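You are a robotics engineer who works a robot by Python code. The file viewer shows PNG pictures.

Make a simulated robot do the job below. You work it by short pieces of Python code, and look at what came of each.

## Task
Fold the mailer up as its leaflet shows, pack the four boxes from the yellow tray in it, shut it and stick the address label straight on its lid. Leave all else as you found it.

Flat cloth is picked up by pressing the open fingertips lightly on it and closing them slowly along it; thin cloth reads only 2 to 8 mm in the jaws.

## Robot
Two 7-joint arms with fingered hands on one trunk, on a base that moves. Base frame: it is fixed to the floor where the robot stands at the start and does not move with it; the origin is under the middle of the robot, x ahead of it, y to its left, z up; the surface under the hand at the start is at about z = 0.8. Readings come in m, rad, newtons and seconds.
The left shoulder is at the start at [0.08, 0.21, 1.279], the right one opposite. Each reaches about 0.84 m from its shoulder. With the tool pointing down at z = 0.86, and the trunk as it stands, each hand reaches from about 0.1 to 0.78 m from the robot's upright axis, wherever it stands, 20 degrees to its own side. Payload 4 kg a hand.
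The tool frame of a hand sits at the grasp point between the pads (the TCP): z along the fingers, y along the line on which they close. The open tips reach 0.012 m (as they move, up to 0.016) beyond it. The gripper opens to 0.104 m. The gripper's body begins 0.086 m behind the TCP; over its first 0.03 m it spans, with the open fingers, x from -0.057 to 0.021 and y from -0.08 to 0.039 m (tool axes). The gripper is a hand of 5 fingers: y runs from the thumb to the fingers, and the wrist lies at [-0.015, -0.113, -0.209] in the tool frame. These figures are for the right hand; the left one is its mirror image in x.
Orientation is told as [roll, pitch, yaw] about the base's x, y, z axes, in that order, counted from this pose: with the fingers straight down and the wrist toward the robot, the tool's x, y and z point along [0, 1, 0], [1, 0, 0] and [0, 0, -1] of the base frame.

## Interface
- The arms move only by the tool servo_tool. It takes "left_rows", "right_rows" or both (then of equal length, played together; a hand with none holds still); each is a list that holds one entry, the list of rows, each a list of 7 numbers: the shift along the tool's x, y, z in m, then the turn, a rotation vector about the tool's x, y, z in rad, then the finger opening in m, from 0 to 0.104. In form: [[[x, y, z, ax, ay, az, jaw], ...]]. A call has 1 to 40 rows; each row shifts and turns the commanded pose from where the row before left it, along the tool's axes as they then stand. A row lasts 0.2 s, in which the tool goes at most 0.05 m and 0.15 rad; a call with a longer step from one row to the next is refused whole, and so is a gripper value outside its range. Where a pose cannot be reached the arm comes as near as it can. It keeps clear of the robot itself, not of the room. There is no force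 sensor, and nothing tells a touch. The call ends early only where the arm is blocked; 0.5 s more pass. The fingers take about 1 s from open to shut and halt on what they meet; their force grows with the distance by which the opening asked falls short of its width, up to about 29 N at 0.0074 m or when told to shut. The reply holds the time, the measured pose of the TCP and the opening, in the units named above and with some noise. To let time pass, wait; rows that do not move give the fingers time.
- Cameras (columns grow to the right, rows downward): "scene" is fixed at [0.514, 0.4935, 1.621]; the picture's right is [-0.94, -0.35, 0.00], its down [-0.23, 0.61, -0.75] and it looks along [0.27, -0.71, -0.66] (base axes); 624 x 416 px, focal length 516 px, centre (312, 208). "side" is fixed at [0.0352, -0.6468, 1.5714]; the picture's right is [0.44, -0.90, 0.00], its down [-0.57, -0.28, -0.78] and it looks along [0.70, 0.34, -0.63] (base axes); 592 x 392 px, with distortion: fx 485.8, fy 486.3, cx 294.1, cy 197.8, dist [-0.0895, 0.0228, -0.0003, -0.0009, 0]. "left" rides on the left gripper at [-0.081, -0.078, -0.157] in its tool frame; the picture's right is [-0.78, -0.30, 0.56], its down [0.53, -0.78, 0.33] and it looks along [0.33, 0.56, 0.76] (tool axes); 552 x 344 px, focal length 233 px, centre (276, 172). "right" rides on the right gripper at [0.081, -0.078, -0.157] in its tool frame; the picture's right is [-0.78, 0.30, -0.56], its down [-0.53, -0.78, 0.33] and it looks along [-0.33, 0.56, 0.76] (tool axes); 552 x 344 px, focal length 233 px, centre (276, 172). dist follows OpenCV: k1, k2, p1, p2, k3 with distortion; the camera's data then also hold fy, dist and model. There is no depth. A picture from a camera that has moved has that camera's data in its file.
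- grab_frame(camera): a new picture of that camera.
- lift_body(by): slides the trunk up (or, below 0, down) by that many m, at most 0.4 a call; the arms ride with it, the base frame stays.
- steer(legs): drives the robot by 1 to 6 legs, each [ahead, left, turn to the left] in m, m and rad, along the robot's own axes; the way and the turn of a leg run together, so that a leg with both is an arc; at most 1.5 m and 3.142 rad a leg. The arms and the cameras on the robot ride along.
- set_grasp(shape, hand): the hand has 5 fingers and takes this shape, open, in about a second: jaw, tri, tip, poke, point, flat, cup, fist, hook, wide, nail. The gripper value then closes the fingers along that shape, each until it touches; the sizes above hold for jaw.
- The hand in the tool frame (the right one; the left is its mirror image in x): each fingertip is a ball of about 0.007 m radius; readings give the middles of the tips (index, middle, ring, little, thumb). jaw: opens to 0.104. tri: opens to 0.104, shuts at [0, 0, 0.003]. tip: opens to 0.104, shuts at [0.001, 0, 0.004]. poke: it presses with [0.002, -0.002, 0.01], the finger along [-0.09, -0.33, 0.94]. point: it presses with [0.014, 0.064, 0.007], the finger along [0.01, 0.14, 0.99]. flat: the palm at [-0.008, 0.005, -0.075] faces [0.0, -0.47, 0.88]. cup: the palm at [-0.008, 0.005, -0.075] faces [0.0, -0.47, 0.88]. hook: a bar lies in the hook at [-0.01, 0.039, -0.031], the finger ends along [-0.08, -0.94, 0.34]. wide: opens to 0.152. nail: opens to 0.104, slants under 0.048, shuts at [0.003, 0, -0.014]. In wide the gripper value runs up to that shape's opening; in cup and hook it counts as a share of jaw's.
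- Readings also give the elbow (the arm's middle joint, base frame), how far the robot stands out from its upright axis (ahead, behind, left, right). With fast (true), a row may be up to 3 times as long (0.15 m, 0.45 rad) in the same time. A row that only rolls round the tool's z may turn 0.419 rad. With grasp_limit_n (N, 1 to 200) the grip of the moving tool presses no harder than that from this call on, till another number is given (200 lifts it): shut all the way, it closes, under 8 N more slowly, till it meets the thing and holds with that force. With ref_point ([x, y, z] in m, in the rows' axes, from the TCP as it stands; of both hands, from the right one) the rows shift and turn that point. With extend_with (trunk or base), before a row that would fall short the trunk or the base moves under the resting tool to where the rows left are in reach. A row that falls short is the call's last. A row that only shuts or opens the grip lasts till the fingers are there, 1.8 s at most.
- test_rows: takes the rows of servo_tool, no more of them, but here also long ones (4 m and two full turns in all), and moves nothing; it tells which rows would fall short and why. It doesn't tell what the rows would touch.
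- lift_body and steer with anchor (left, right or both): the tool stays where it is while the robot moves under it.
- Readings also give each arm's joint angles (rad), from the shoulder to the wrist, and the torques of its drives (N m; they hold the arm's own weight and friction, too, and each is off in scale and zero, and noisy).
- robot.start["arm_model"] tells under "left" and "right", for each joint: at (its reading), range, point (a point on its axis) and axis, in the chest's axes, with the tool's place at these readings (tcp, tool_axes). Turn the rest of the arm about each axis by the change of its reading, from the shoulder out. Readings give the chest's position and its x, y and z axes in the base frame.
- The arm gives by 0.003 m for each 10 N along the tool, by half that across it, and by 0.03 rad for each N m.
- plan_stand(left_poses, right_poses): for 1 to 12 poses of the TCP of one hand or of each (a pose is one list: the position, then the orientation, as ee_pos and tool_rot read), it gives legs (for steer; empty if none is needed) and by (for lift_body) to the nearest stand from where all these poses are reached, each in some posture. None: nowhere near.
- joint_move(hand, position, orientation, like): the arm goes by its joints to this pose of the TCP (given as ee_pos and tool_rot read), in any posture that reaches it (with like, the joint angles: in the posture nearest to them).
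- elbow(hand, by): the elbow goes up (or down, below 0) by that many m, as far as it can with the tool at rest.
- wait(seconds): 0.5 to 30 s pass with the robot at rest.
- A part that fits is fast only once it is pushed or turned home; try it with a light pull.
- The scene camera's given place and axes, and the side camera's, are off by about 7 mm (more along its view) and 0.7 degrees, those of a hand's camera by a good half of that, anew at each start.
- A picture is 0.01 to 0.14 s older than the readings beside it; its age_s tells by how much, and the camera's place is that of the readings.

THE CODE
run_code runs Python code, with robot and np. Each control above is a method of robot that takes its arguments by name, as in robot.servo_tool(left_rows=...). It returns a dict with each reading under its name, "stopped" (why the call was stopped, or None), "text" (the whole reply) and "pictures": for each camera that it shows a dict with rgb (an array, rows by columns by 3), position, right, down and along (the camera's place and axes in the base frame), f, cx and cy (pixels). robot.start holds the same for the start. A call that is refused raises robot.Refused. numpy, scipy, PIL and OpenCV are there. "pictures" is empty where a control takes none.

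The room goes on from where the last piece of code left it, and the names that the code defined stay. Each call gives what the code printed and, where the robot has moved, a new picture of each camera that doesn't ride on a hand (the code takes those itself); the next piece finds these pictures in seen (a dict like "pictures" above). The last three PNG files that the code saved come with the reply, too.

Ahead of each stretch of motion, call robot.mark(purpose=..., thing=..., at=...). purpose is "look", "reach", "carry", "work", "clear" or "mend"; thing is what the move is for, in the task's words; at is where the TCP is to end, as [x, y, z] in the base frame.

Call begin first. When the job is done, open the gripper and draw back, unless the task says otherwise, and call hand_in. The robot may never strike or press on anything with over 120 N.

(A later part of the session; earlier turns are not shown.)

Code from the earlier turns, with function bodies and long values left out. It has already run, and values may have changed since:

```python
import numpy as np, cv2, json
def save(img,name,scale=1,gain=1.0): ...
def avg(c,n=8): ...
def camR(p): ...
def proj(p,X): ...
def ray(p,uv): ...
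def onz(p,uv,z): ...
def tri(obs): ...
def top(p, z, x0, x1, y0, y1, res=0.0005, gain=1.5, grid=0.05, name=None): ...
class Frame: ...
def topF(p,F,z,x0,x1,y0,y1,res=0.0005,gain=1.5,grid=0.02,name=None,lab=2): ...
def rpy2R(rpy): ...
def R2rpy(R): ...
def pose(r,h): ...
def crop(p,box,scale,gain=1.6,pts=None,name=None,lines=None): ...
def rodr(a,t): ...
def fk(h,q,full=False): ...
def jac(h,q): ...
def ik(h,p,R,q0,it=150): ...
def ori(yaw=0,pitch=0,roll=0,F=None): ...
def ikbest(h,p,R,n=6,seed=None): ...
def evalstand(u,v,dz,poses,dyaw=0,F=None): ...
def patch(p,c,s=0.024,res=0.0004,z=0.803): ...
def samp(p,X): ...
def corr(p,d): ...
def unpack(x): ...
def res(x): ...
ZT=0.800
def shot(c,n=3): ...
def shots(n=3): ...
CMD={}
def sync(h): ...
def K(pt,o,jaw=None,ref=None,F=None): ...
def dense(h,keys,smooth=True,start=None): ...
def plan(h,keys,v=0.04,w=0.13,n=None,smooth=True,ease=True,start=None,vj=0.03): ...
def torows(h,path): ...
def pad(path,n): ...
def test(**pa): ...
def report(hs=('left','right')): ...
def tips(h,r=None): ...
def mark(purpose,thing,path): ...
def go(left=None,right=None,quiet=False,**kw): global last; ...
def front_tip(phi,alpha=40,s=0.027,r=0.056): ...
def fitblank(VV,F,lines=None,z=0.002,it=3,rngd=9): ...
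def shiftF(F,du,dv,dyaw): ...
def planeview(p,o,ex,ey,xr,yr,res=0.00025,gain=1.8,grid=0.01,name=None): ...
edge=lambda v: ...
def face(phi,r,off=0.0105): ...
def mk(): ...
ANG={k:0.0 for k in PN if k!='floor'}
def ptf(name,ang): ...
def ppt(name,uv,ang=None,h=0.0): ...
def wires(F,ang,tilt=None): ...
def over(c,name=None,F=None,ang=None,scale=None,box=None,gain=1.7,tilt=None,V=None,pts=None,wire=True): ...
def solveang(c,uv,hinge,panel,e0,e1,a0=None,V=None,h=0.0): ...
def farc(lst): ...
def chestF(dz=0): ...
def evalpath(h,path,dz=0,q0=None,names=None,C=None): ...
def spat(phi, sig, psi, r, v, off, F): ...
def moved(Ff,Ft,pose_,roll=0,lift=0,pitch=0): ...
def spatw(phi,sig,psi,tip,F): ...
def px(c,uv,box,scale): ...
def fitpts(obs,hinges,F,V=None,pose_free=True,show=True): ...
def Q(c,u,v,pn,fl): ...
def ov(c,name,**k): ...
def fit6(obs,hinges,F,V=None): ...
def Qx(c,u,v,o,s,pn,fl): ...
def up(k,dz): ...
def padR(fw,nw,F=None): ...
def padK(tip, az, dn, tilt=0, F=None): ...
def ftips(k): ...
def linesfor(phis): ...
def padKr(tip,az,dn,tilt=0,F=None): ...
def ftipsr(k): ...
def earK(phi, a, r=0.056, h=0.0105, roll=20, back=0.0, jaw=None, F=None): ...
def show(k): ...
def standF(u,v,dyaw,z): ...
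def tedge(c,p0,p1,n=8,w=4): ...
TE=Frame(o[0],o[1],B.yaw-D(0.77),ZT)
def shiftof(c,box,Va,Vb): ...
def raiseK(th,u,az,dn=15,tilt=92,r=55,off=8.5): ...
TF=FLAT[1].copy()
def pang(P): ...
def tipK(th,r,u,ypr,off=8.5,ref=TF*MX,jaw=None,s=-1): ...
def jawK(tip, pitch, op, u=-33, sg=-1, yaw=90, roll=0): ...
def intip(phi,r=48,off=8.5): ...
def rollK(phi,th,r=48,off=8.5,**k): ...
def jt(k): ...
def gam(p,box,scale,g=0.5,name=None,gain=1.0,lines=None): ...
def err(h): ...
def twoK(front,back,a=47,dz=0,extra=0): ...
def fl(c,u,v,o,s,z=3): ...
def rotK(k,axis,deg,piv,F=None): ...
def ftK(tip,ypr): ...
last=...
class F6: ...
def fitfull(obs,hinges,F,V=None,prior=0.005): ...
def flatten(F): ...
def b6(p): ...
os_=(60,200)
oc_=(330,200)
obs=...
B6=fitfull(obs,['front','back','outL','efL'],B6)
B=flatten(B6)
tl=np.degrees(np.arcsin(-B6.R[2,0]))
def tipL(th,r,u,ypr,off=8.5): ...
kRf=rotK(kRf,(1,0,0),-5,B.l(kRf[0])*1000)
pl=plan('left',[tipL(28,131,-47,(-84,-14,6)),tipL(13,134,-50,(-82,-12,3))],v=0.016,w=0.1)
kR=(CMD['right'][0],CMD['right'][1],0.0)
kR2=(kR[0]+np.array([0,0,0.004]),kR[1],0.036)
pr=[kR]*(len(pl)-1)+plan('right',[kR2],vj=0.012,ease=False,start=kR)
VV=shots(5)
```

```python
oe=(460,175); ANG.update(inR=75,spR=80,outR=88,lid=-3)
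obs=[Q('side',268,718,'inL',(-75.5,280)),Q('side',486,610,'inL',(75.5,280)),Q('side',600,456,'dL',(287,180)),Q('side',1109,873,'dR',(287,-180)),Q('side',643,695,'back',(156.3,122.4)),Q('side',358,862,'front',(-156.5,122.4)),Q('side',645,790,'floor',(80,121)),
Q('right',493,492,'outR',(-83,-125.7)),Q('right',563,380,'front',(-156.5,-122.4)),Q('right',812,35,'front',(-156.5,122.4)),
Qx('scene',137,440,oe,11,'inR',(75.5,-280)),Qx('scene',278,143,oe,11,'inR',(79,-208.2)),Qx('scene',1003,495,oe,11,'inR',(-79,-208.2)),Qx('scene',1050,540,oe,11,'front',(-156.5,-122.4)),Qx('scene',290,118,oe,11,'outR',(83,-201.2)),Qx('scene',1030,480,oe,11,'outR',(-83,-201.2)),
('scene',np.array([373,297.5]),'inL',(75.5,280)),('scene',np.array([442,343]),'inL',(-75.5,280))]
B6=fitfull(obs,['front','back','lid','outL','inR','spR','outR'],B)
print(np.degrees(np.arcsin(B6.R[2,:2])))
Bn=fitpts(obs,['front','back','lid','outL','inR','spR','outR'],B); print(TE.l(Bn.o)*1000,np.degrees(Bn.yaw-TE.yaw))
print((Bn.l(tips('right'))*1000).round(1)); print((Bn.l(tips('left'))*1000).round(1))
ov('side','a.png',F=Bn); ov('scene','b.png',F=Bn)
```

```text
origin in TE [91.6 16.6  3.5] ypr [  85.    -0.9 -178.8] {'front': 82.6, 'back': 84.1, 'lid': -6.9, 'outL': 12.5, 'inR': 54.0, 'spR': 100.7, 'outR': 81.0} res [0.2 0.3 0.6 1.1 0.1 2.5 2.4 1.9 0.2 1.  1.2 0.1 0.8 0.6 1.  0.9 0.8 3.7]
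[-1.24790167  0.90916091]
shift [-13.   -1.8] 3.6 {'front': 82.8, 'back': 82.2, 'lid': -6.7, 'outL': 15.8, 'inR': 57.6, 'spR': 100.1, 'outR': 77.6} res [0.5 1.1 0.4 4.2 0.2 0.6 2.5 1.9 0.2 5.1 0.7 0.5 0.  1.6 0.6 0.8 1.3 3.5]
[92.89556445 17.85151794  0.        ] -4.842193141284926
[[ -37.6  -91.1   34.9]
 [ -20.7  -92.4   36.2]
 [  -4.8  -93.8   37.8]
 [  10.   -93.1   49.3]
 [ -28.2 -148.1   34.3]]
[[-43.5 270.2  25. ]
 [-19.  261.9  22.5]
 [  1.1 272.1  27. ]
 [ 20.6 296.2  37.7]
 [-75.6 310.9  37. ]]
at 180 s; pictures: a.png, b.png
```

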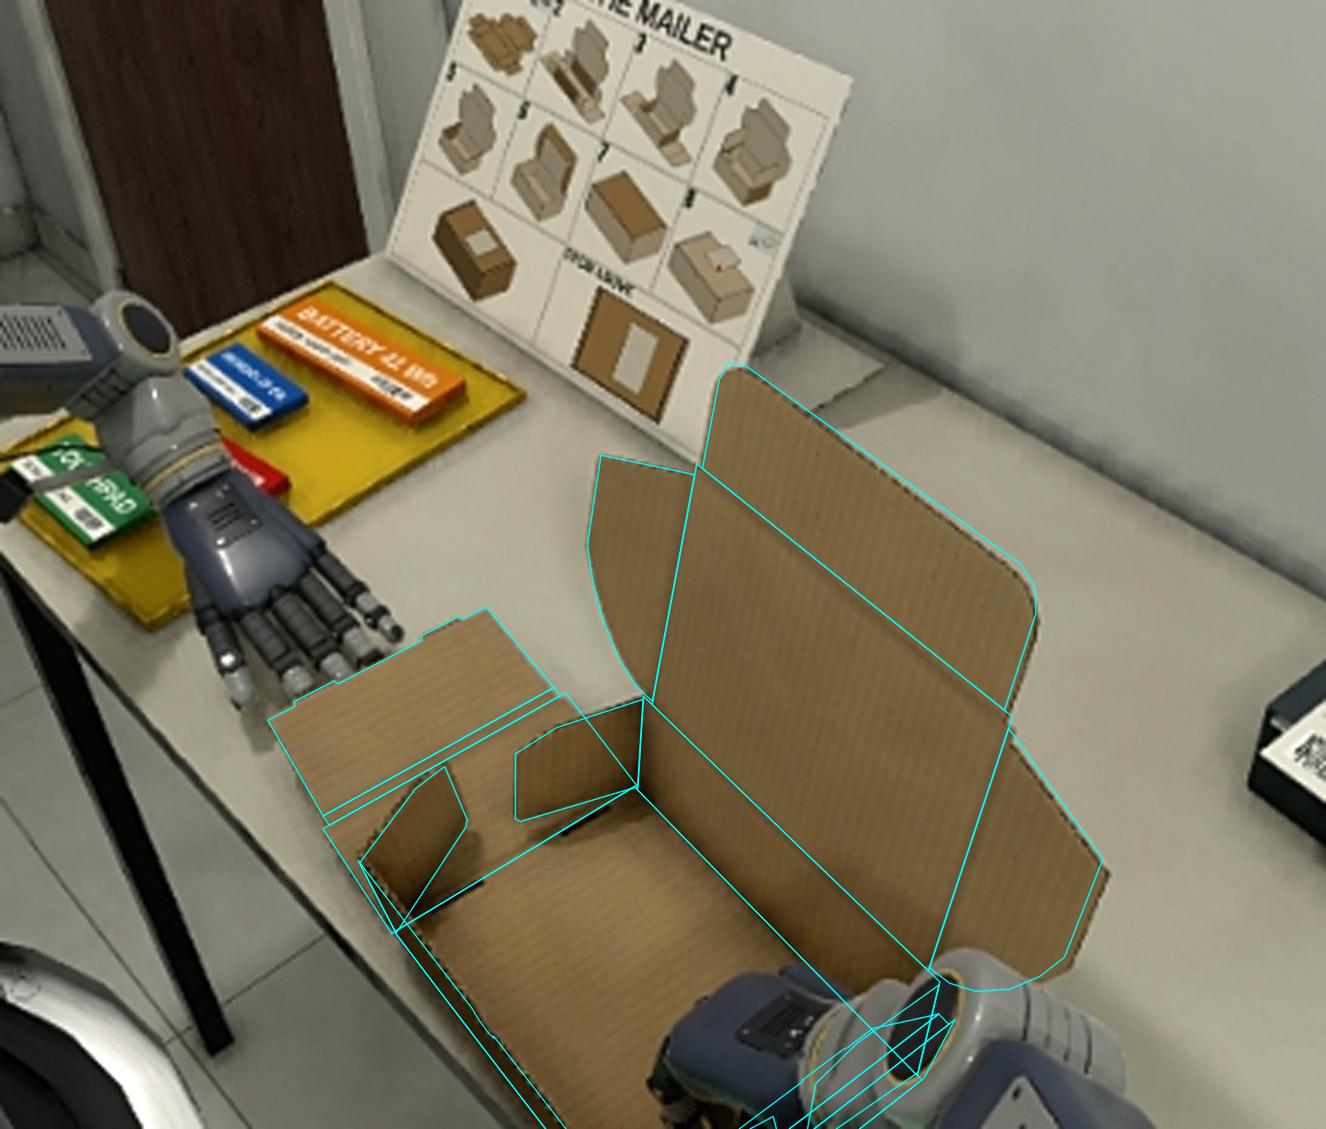

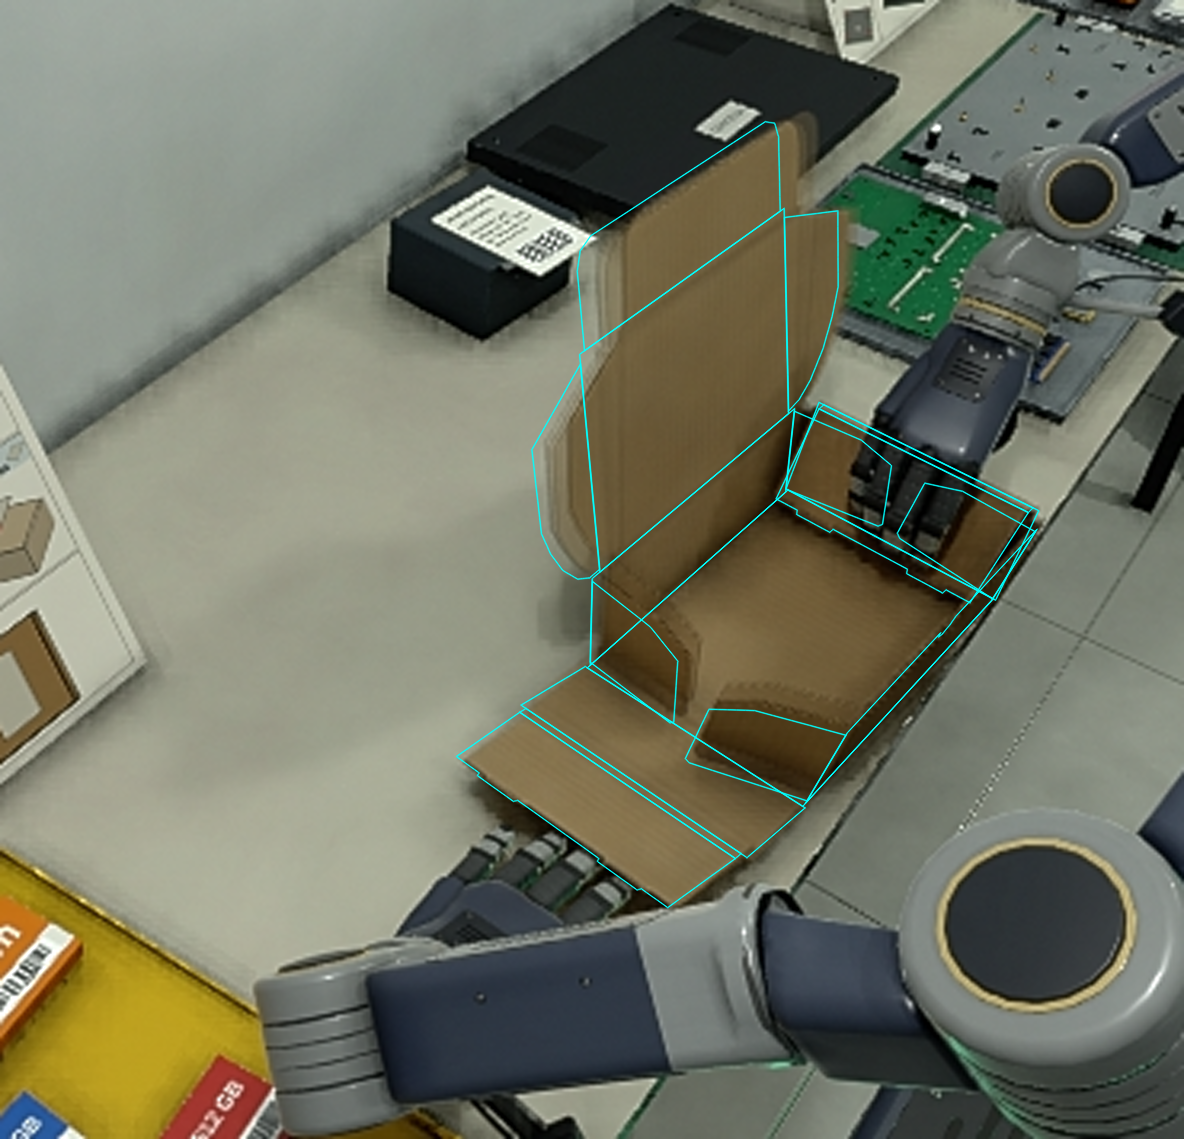

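```python
VV=shots(5)
ov('side','a.png',F=Bn); ov('scene','b.png',F=Bn); ov('right','c.png',F=Bn,gain=2.2)
```

```text
at 180 s; pictures: a.png, b.png, c.png
```

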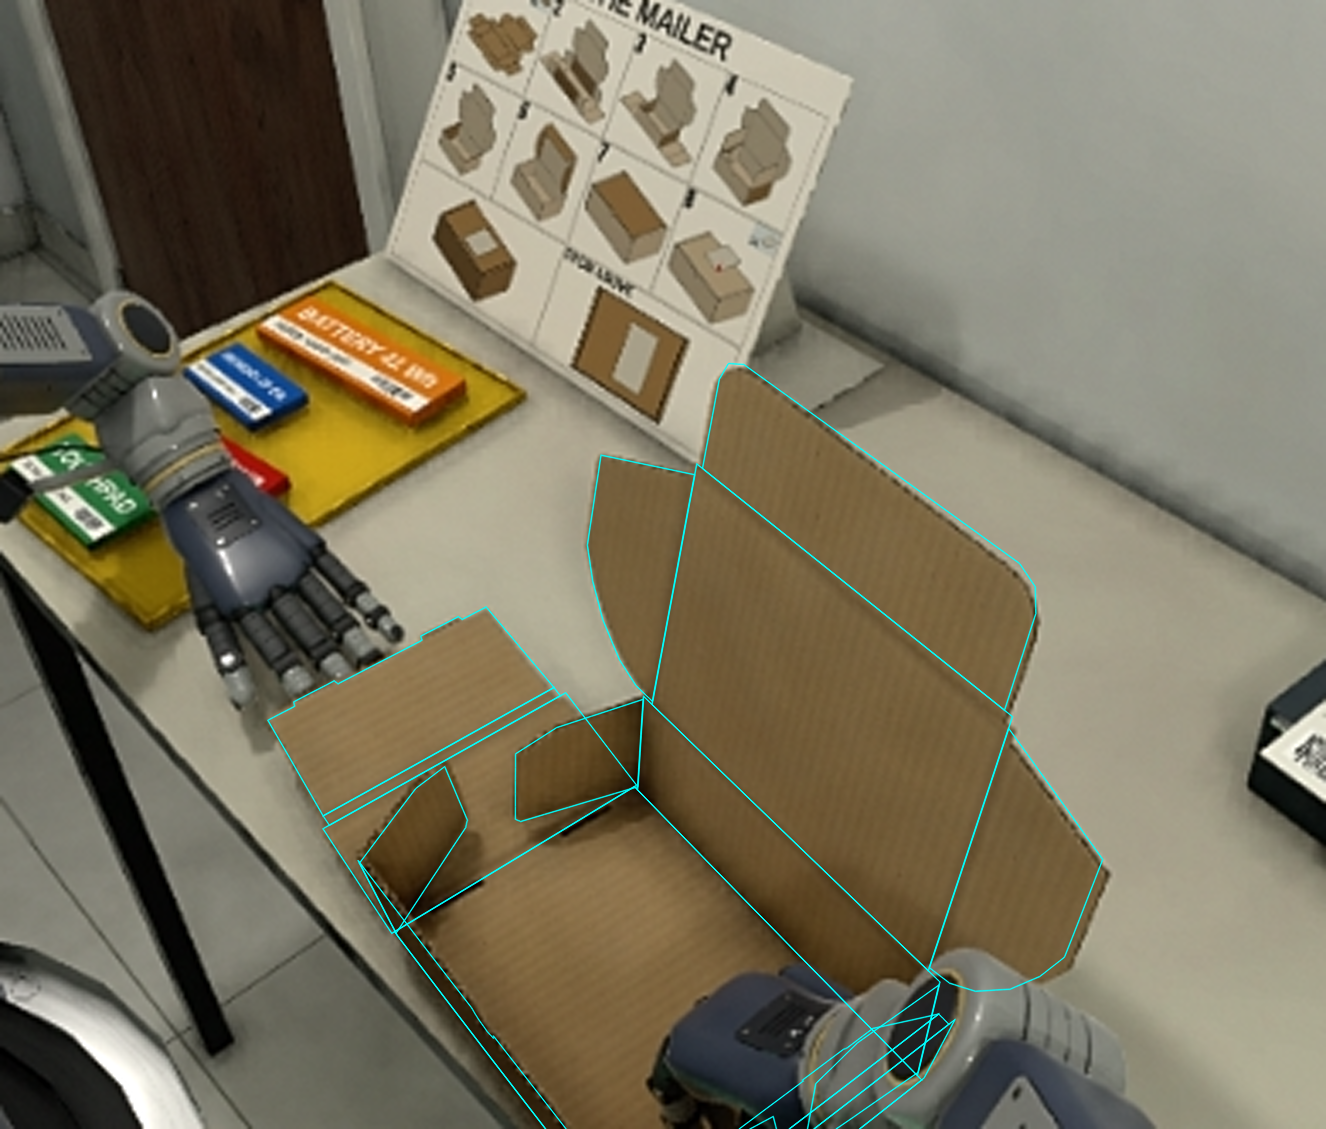

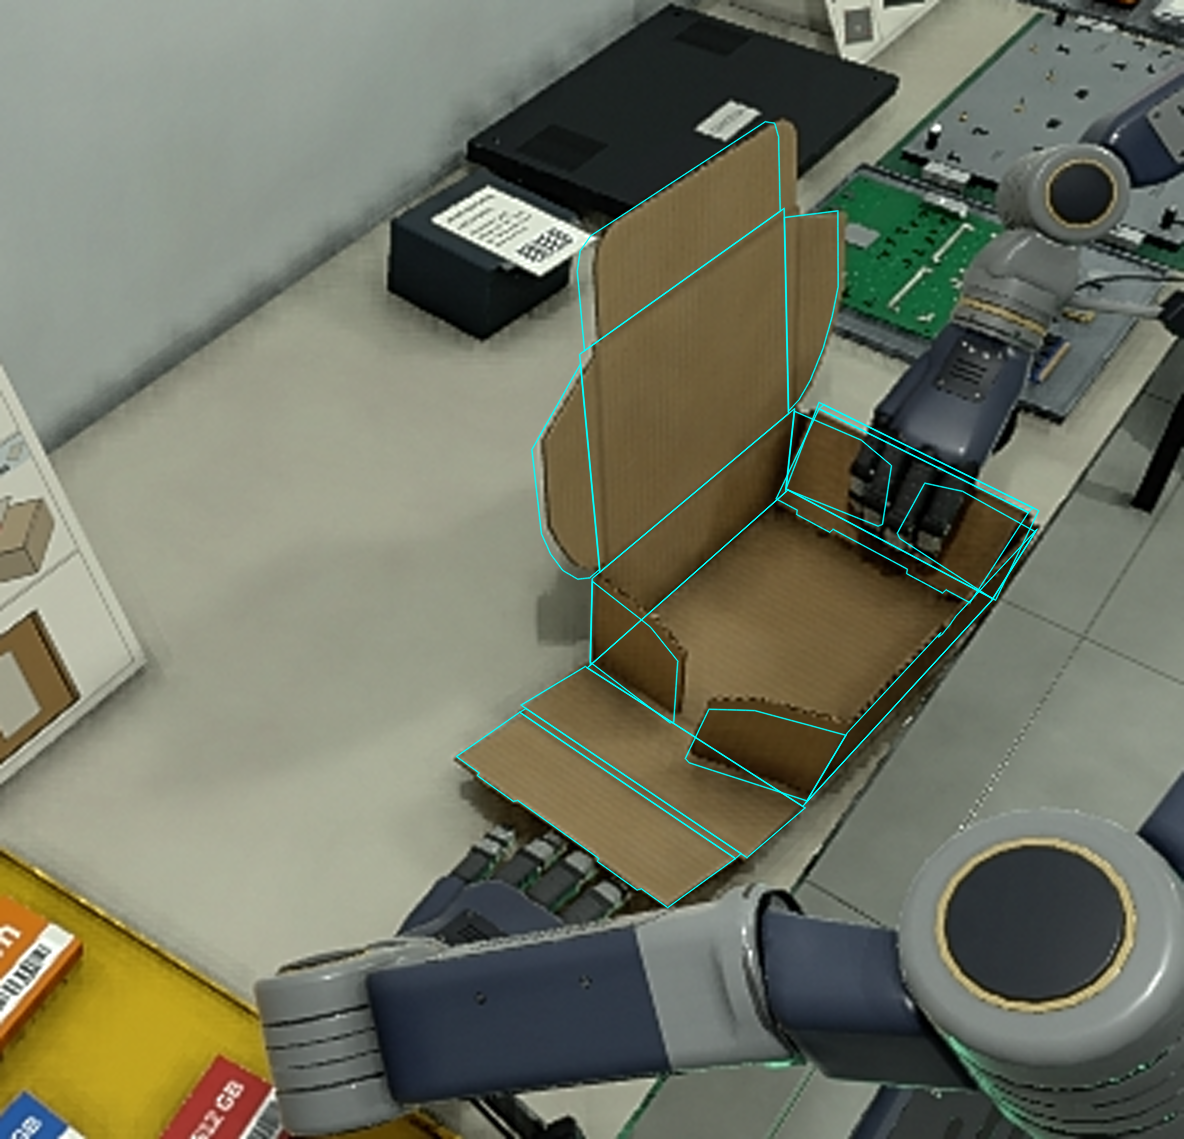

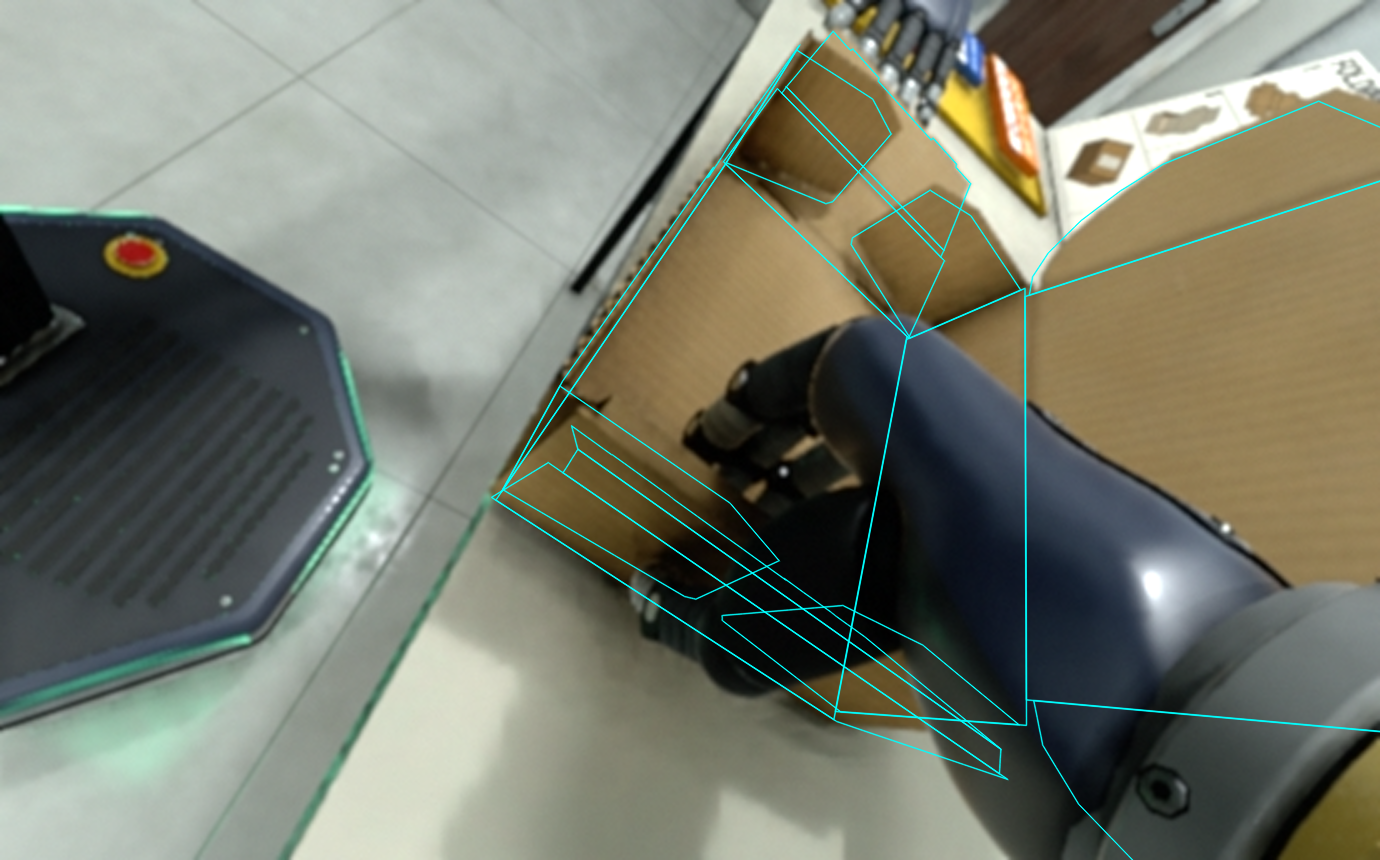

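```python
ANG.update(inR=72,spR=80,outR=88)
obs=[Q('side',268,718,'inL',(-75.5,280)),Q('side',486,610,'inL',(75.5,280)),Q('side',600,456,'dL',(287,180)),Q('side',1109,873,'dR',(287,-180)),Q('side',643,695,'back',(156.3,122.4)),Q('side',358,862,'front',(-156.5,122.4)),
Q('right',493,492,'outR',(-83,-125.7)),Q('right',563,382,'front',(-156.5,-122.4)),Q('right',812,35,'front',(-156.5,122.4)),Q('right',575,412,'outR',(-83,-201.2)),Q('right',610,398,'inR',(-79,-208.2)),Q('right',1338,92,'dL',(287,180)),Q('right',836,724,'outR',(83,-125.7)),
Q('scene',541,445,'dL',(287,180)),Q('scene',845,213,'dR',(287,-180)),Q('scene',597,575,'back',(156.3,122.4)),Q('scene',455,759,'inL',(75.5,280)),Q('scene',668,908,'inL',(-75.5,280)),Q('scene',848,722,'front',(-156.5,122.4)),Q('scene',1035,525,'front',(-156.5,-122.4)),Q('scene',810,412,'inR',(79,-208.2))]
B6=fitfull(obs,['front','back','lid','outL','spR','outR'],Bn,prior=0.05)
print(np.degrees(np.arcsin(B6.R[2,:2])))
c=B6.w([0,-0.1257,0]); yw=B6.yaw; B=Frame(c[0]-0.1257*np.sin(yw),c[1]+0.1257*np.cos(yw),yw,ZT)
print(TE.l(B.o)*1000,np.degrees(B.yaw-TE.yaw)); print((B.l(tips('right'))*1000).round(1)); report()
keys=[K((-0.026,-0.120,0.026),(93,-7,0),jaw=0.027),K((-0.024,-0.1225,0.0195),(93,-10,0),jaw=0.016),K((-0.024,-0.123,0.0185),(93,-10,0),jaw=0.0)]
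pr=plan('right',keys,v=0.007,w=0.05,vj=0.008,ease=False); pr=pr+[pr[-1]]*2
print([(jt(k),round(k[2],3)) for k in pr]); test(right=pr)
```

```text
origin in TE [91.7 17.2  3.3] ypr [  84.9   -1.1 -179.3] {'front': 83.6, 'back': 83.9, 'lid': -7.7, 'outL': 12.2, 'spR': 72.5, 'outR': 89.1} res [0.3 0.6 1.1 1.2 0.3 2.7 2.1 0.1 0.9 1.5 0.3 0.6 1.2 1.8 0.8 0.8 0.2 0.8
 0.4 1.  0.5]
[-0.66642736  1.06171101]
[91.64382102 17.24302936  0.        ] -5.04186157050455
[[ -36.1  -90.6   34.9]
 [ -19.2  -91.7   36.2]
 [  -3.3  -93.1   37.8]
 [  11.5  -92.3   49.3]
 [ -26.5 -147.5   34.3]]
left tcp [-36.8 360.7 -18.8] ypr [-85.6 -12.    3.2] err [ 0.5 -0.5  0. ] [ 0.  -0.2 -0.2] gap 0.0961 q [ 1.12  1.02 -1.8   0.54  2.21 -1.47 -2.35] tau [-0.17, 8.1, 2.43, 1.93, 0.92, -1.01, -0.02]
right tcp [ -28.7 -117.9   37.6] ypr [94.6 -1.9  1.3] err [ 0.3  0.  -2.4] [ 0.1 -0.3 -0.2] gap 0.0391 q [ 0.84  1.23 -2.16  1.61  1.86 -0.56 -1.09] tau [-0.57, 9.48, 4.66, 2.25, 0.37, 0.26, -0.02]
[([[-18.0, -94.0, 31.0], [-26.0, -142.0, 30.0]], 0.032), ([[-17.0, -98.0, 26.0], [-25.0, -141.0, 23.0]], 0.028), ([[-15.0, -102.0, 21.0], [-24.0, -140.0, 17.0]], 0.022), ([[-14.0, -107.0, 18.0], [-23.0, -137.0, 15.0]], 0.015), ([[-13.0, -111.0, 17.0], [-23.0, -134.0, 15.0]], 0.007), ([[-13.0, -115.0, 16.0], [-24.0, -131.0, 15.0]], 0.0), ([[-13.0, -115.0, 16.0], [-24.0, -131.0, 15.0]], 0.0), ([[-13.0, -115.0, 16.0], [-24.0, -131.0, 15.0]], 0.0)]
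right 8 every row is in reach
at 180 s; pictures: scene, side
```

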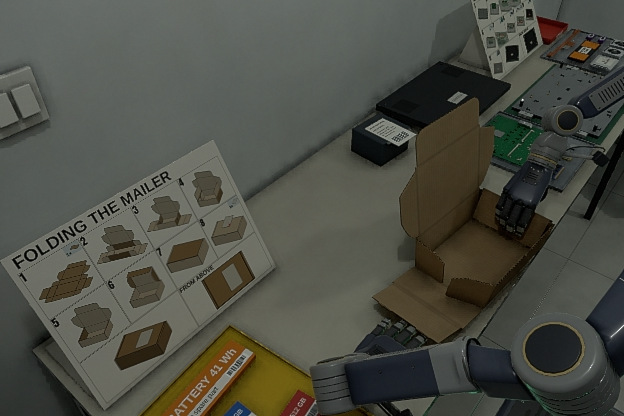

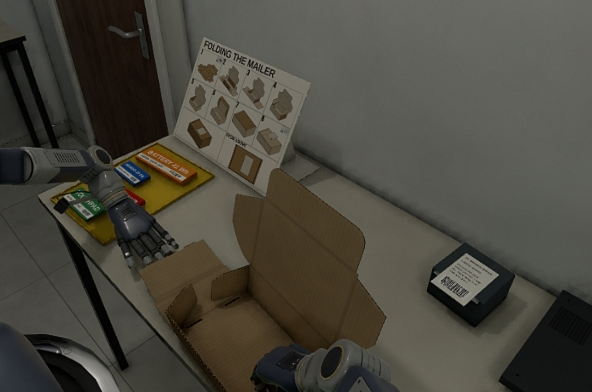

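```python
mark('work','tabs of the right inner panel',pr); go(right=pr); print((B.l(tips('right'))*1000).round(1), last['right_fingertips'])
import time; time.sleep(0.6)
VV=shots(8); ANG.update(spR=90,inR=90,outR=90)
sl=[B.w(np.array([[u0,-117.5,3],[u1,-117.5,3],[u1,-121.8,3],[u0,-121.8,3],[u0,-117.5,3]])/1000) for u0,u1 in ((26,60),(-26,-60))]
gam(VV['scene'],(465,180,565,260),12,0.7,'a.png',2.8,lines=wires(B,ANG)+sl)
gam(VV['scene'],(465,180,565,260),12,0.7,'b.png',2.8)
gam(VV['right'],(180,120,400,300),6,0.7,'c.png',2.6,lines=wires(B,ANG))
```

```text
t 182.5 chest z 1.2798
left tcp [-38.1 360.9 -19.8] ypr [-85.5 -11.9   3.2] err [-0.9 -0.4 -1. ] [ 0.1 -0.2 -0.1] gap 0.0961 q [ 1.11  1.02 -1.8   0.54  2.21 -1.47 -2.35] tau [0.51, 8.31, 2.29, 2.66, 0.81, -1.03, -0.02]
right tcp [ -24.2 -123.3   21.9] ypr [ 93.2 -10.4  -0.3] err [-0.2 -0.3  3.4] [ 0.4 -0.3  0.1] gap 0.0223 q [ 1.02  1.04 -2.11  1.52  1.96 -0.65 -1.42] tau [-0.69, 7.92, 2.34, 0.47, -0.47, 0.67, -0.02]
[[ -30.8 -105.9   22.3]
 [ -14.3 -103.9   22.9]
 [   3.  -105.1   26. ]
 [  17.8 -105.2   36.9]
 [ -24.7 -130.6   22.1]] [[0.0056, 0.0175, 0.0028], [-0.011, 0.0187, 0.0025], [-0.0282, 0.0171, -0.0009], [-0.043, 0.0182, -0.0117], [0.0009, -0.0071, -0.0015]]
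at 182 s; pictures: scene, side, a.png, b.png, c.png
```

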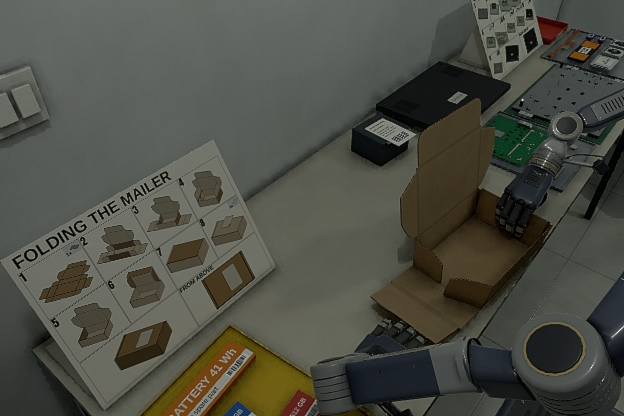

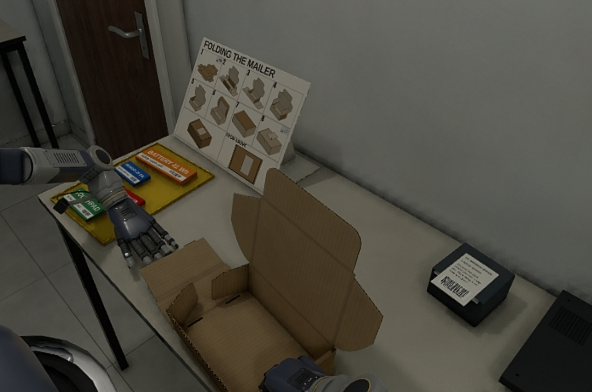

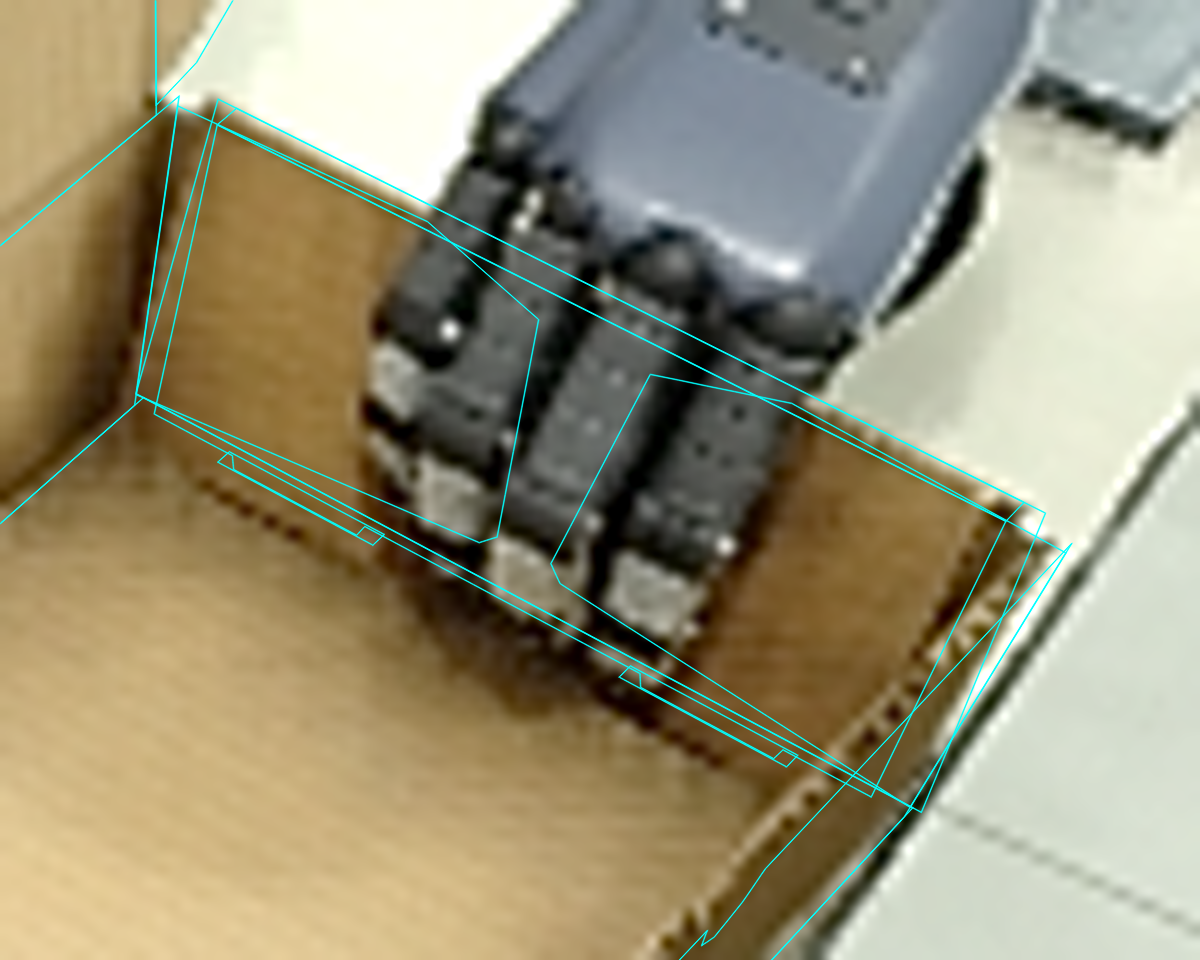

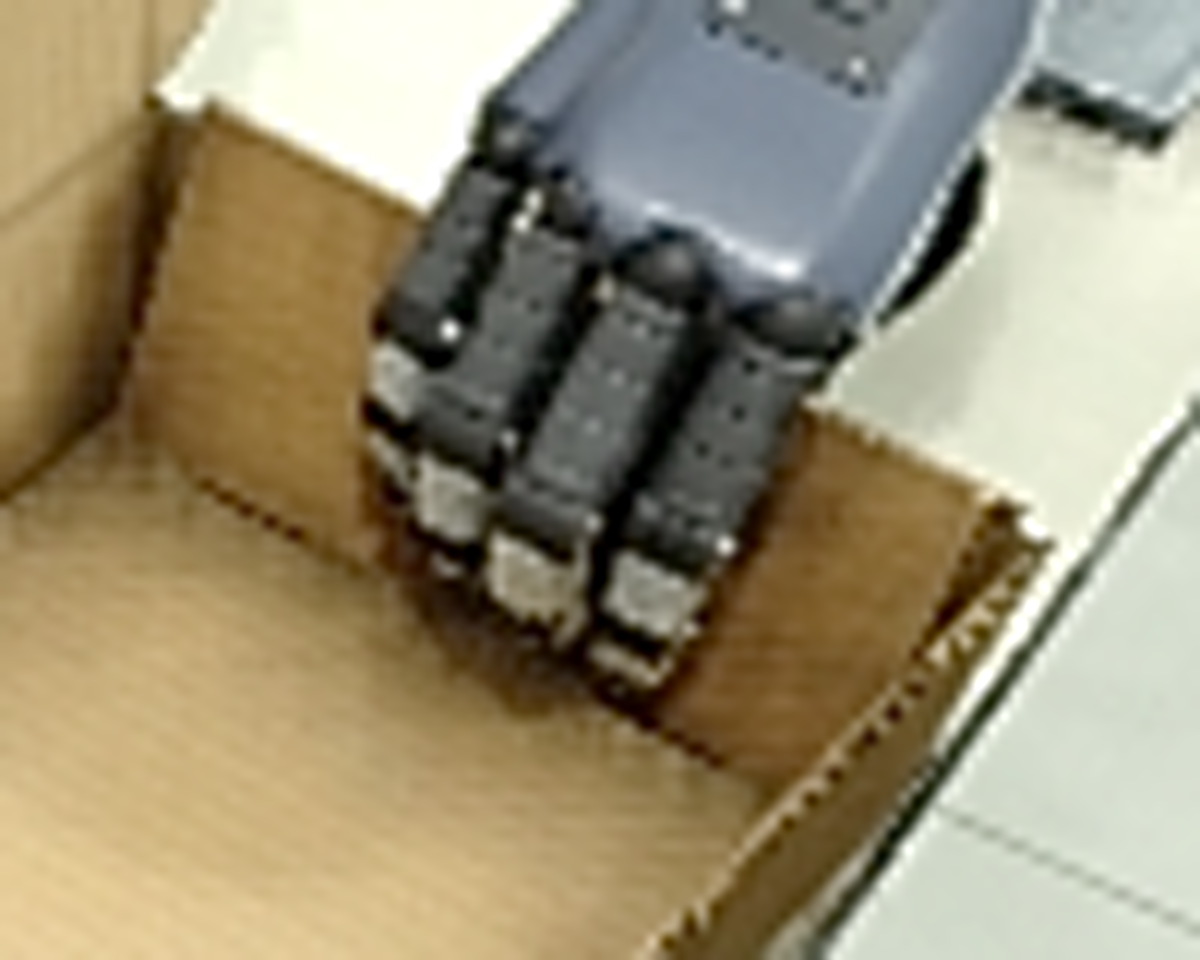

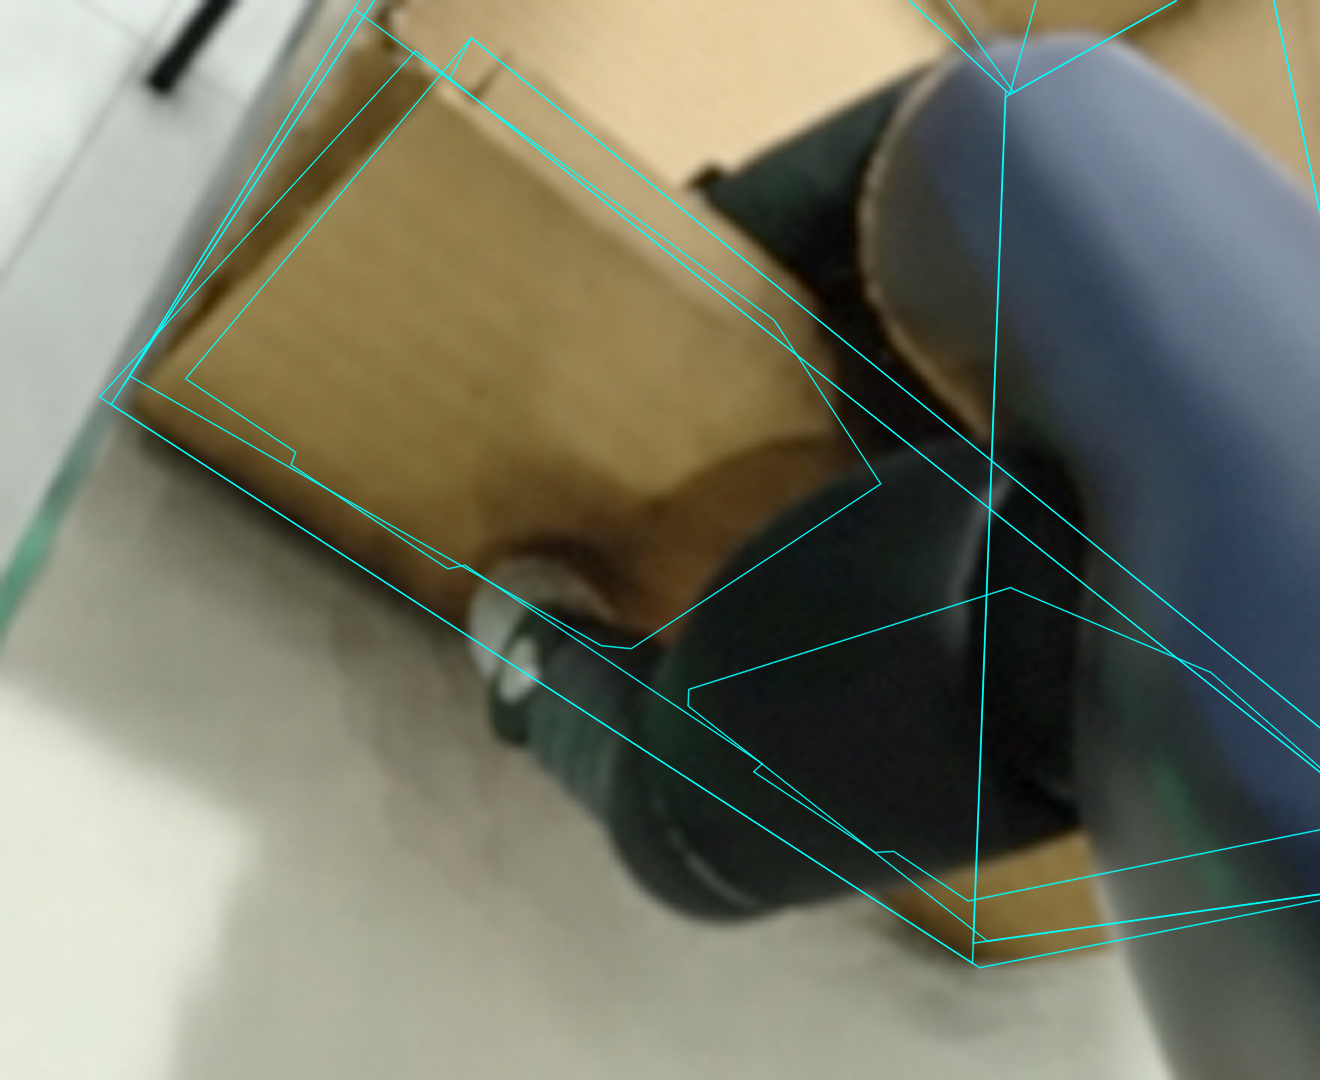

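```python
k=K((-0.024,-0.123,0.026),(93,-11,0),jaw=0.0)
pr=plan('right',[k],v=0.003,w=0.05,ease=False); pr=pr+[pr[-1]]
go(right=pr,grasp_limit_n=200); print((B.l(tips('right'))*1000).round(1), last['right_fingertips'])
time.sleep(0.6)
VV=shots(8)
gam(VV['scene'],(465,180,565,260),12,0.7,'a.png',2.8,lines=wires(B,ANG)+sl)
gam(VV['right'],(180,90,400,270),6,0.7,'c.png',2.6,lines=wires(B,ANG))
```

```text
t 183.8 chest z 1.2808
left tcp [-37.1 360.9 -19.6] ypr [-85.6 -12.    3.2] err [ 0.2 -0.3 -0.8] [ 0.  -0.2 -0.2] gap 0.0961 q [ 1.12  1.02 -1.8   0.54  2.21 -1.47 -2.35] tau [-0.04, 7.95, 2.62, 2.05, 0.81, -0.98, -0.07]
right tcp [ -22.6 -122.8   25.2] ypr [ 92.9 -11.1  -0.2] err [ 1.4  0.2 -0.8] [ 0.1 -0.2 -0.1] gap 0.0181 q [ 1.03  1.05 -2.11  1.52  1.98 -0.65 -1.43] tau [-0.72, 8.86, 4.45, 3.95, 0.53, 0.26, 0.07]
[[ -27.6 -105.1   25. ]
 [ -12.6 -105.4   25.8]
 [   3.5 -108.4   29.3]
 [  20.1 -107.5   40.6]
 [ -24.1 -129.8   22.9]] [[0.0041, 0.0176, 0.0036], [-0.0108, 0.0167, 0.0027], [-0.0268, 0.0136, -0.0014], [-0.0434, 0.0159, -0.0124], [0.0019, -0.0072, 0.0009]]
at 184 s; pictures: scene, side, a.png, c.png
```

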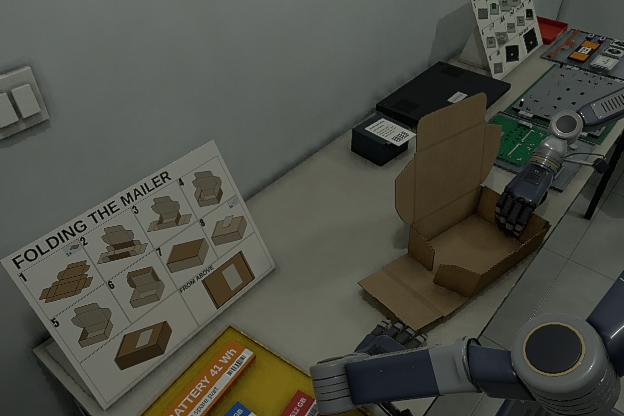

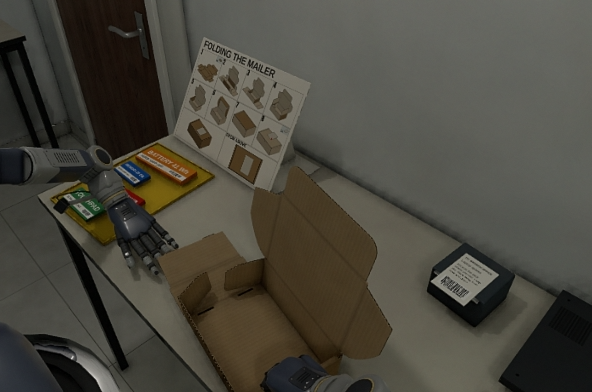

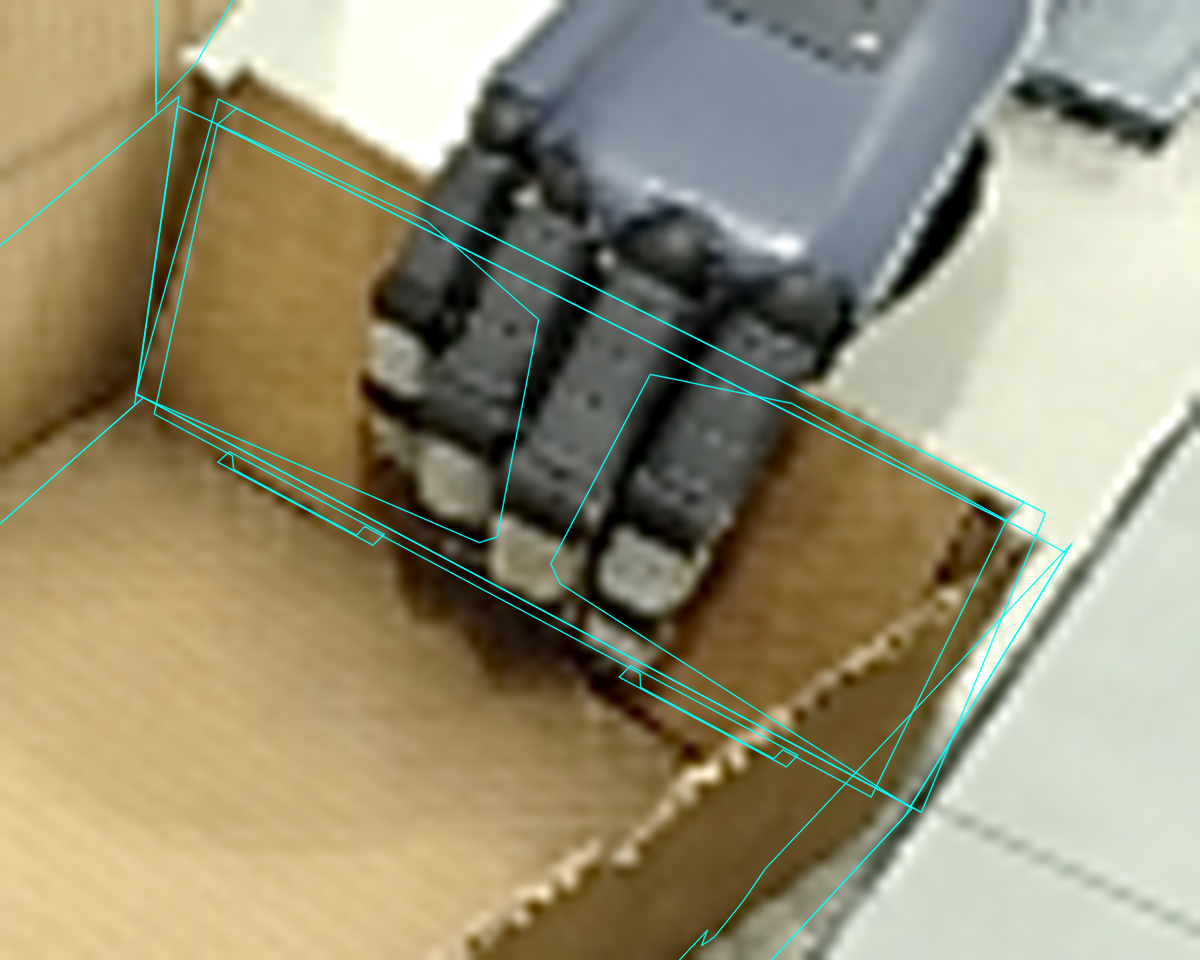

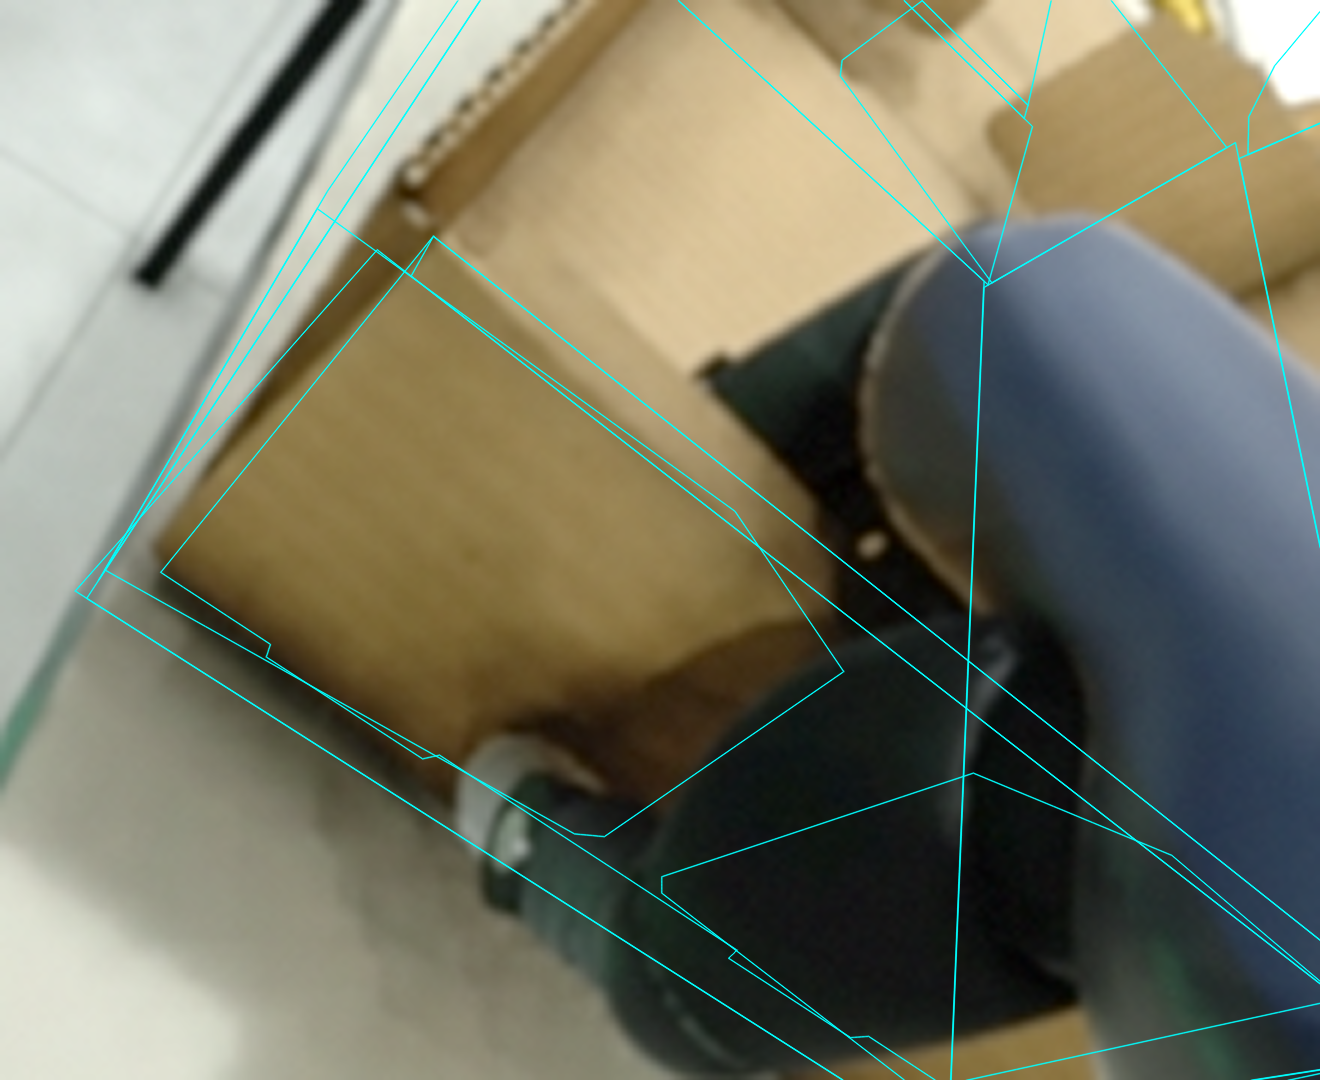

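```python
VV=shots(8)
gam(VV['left'],(0,0,552,344),2.5,0.7,'a.png',2.4)
gam(VV['side'],(140,215,250,295),12,0.8,'b.png',2.2)
gam(VV['scene'],(345,255,465,345),11,0.8,'c.png',2.4)
```

```text
at 184 s; pictures: a.png, b.png, c.png
```

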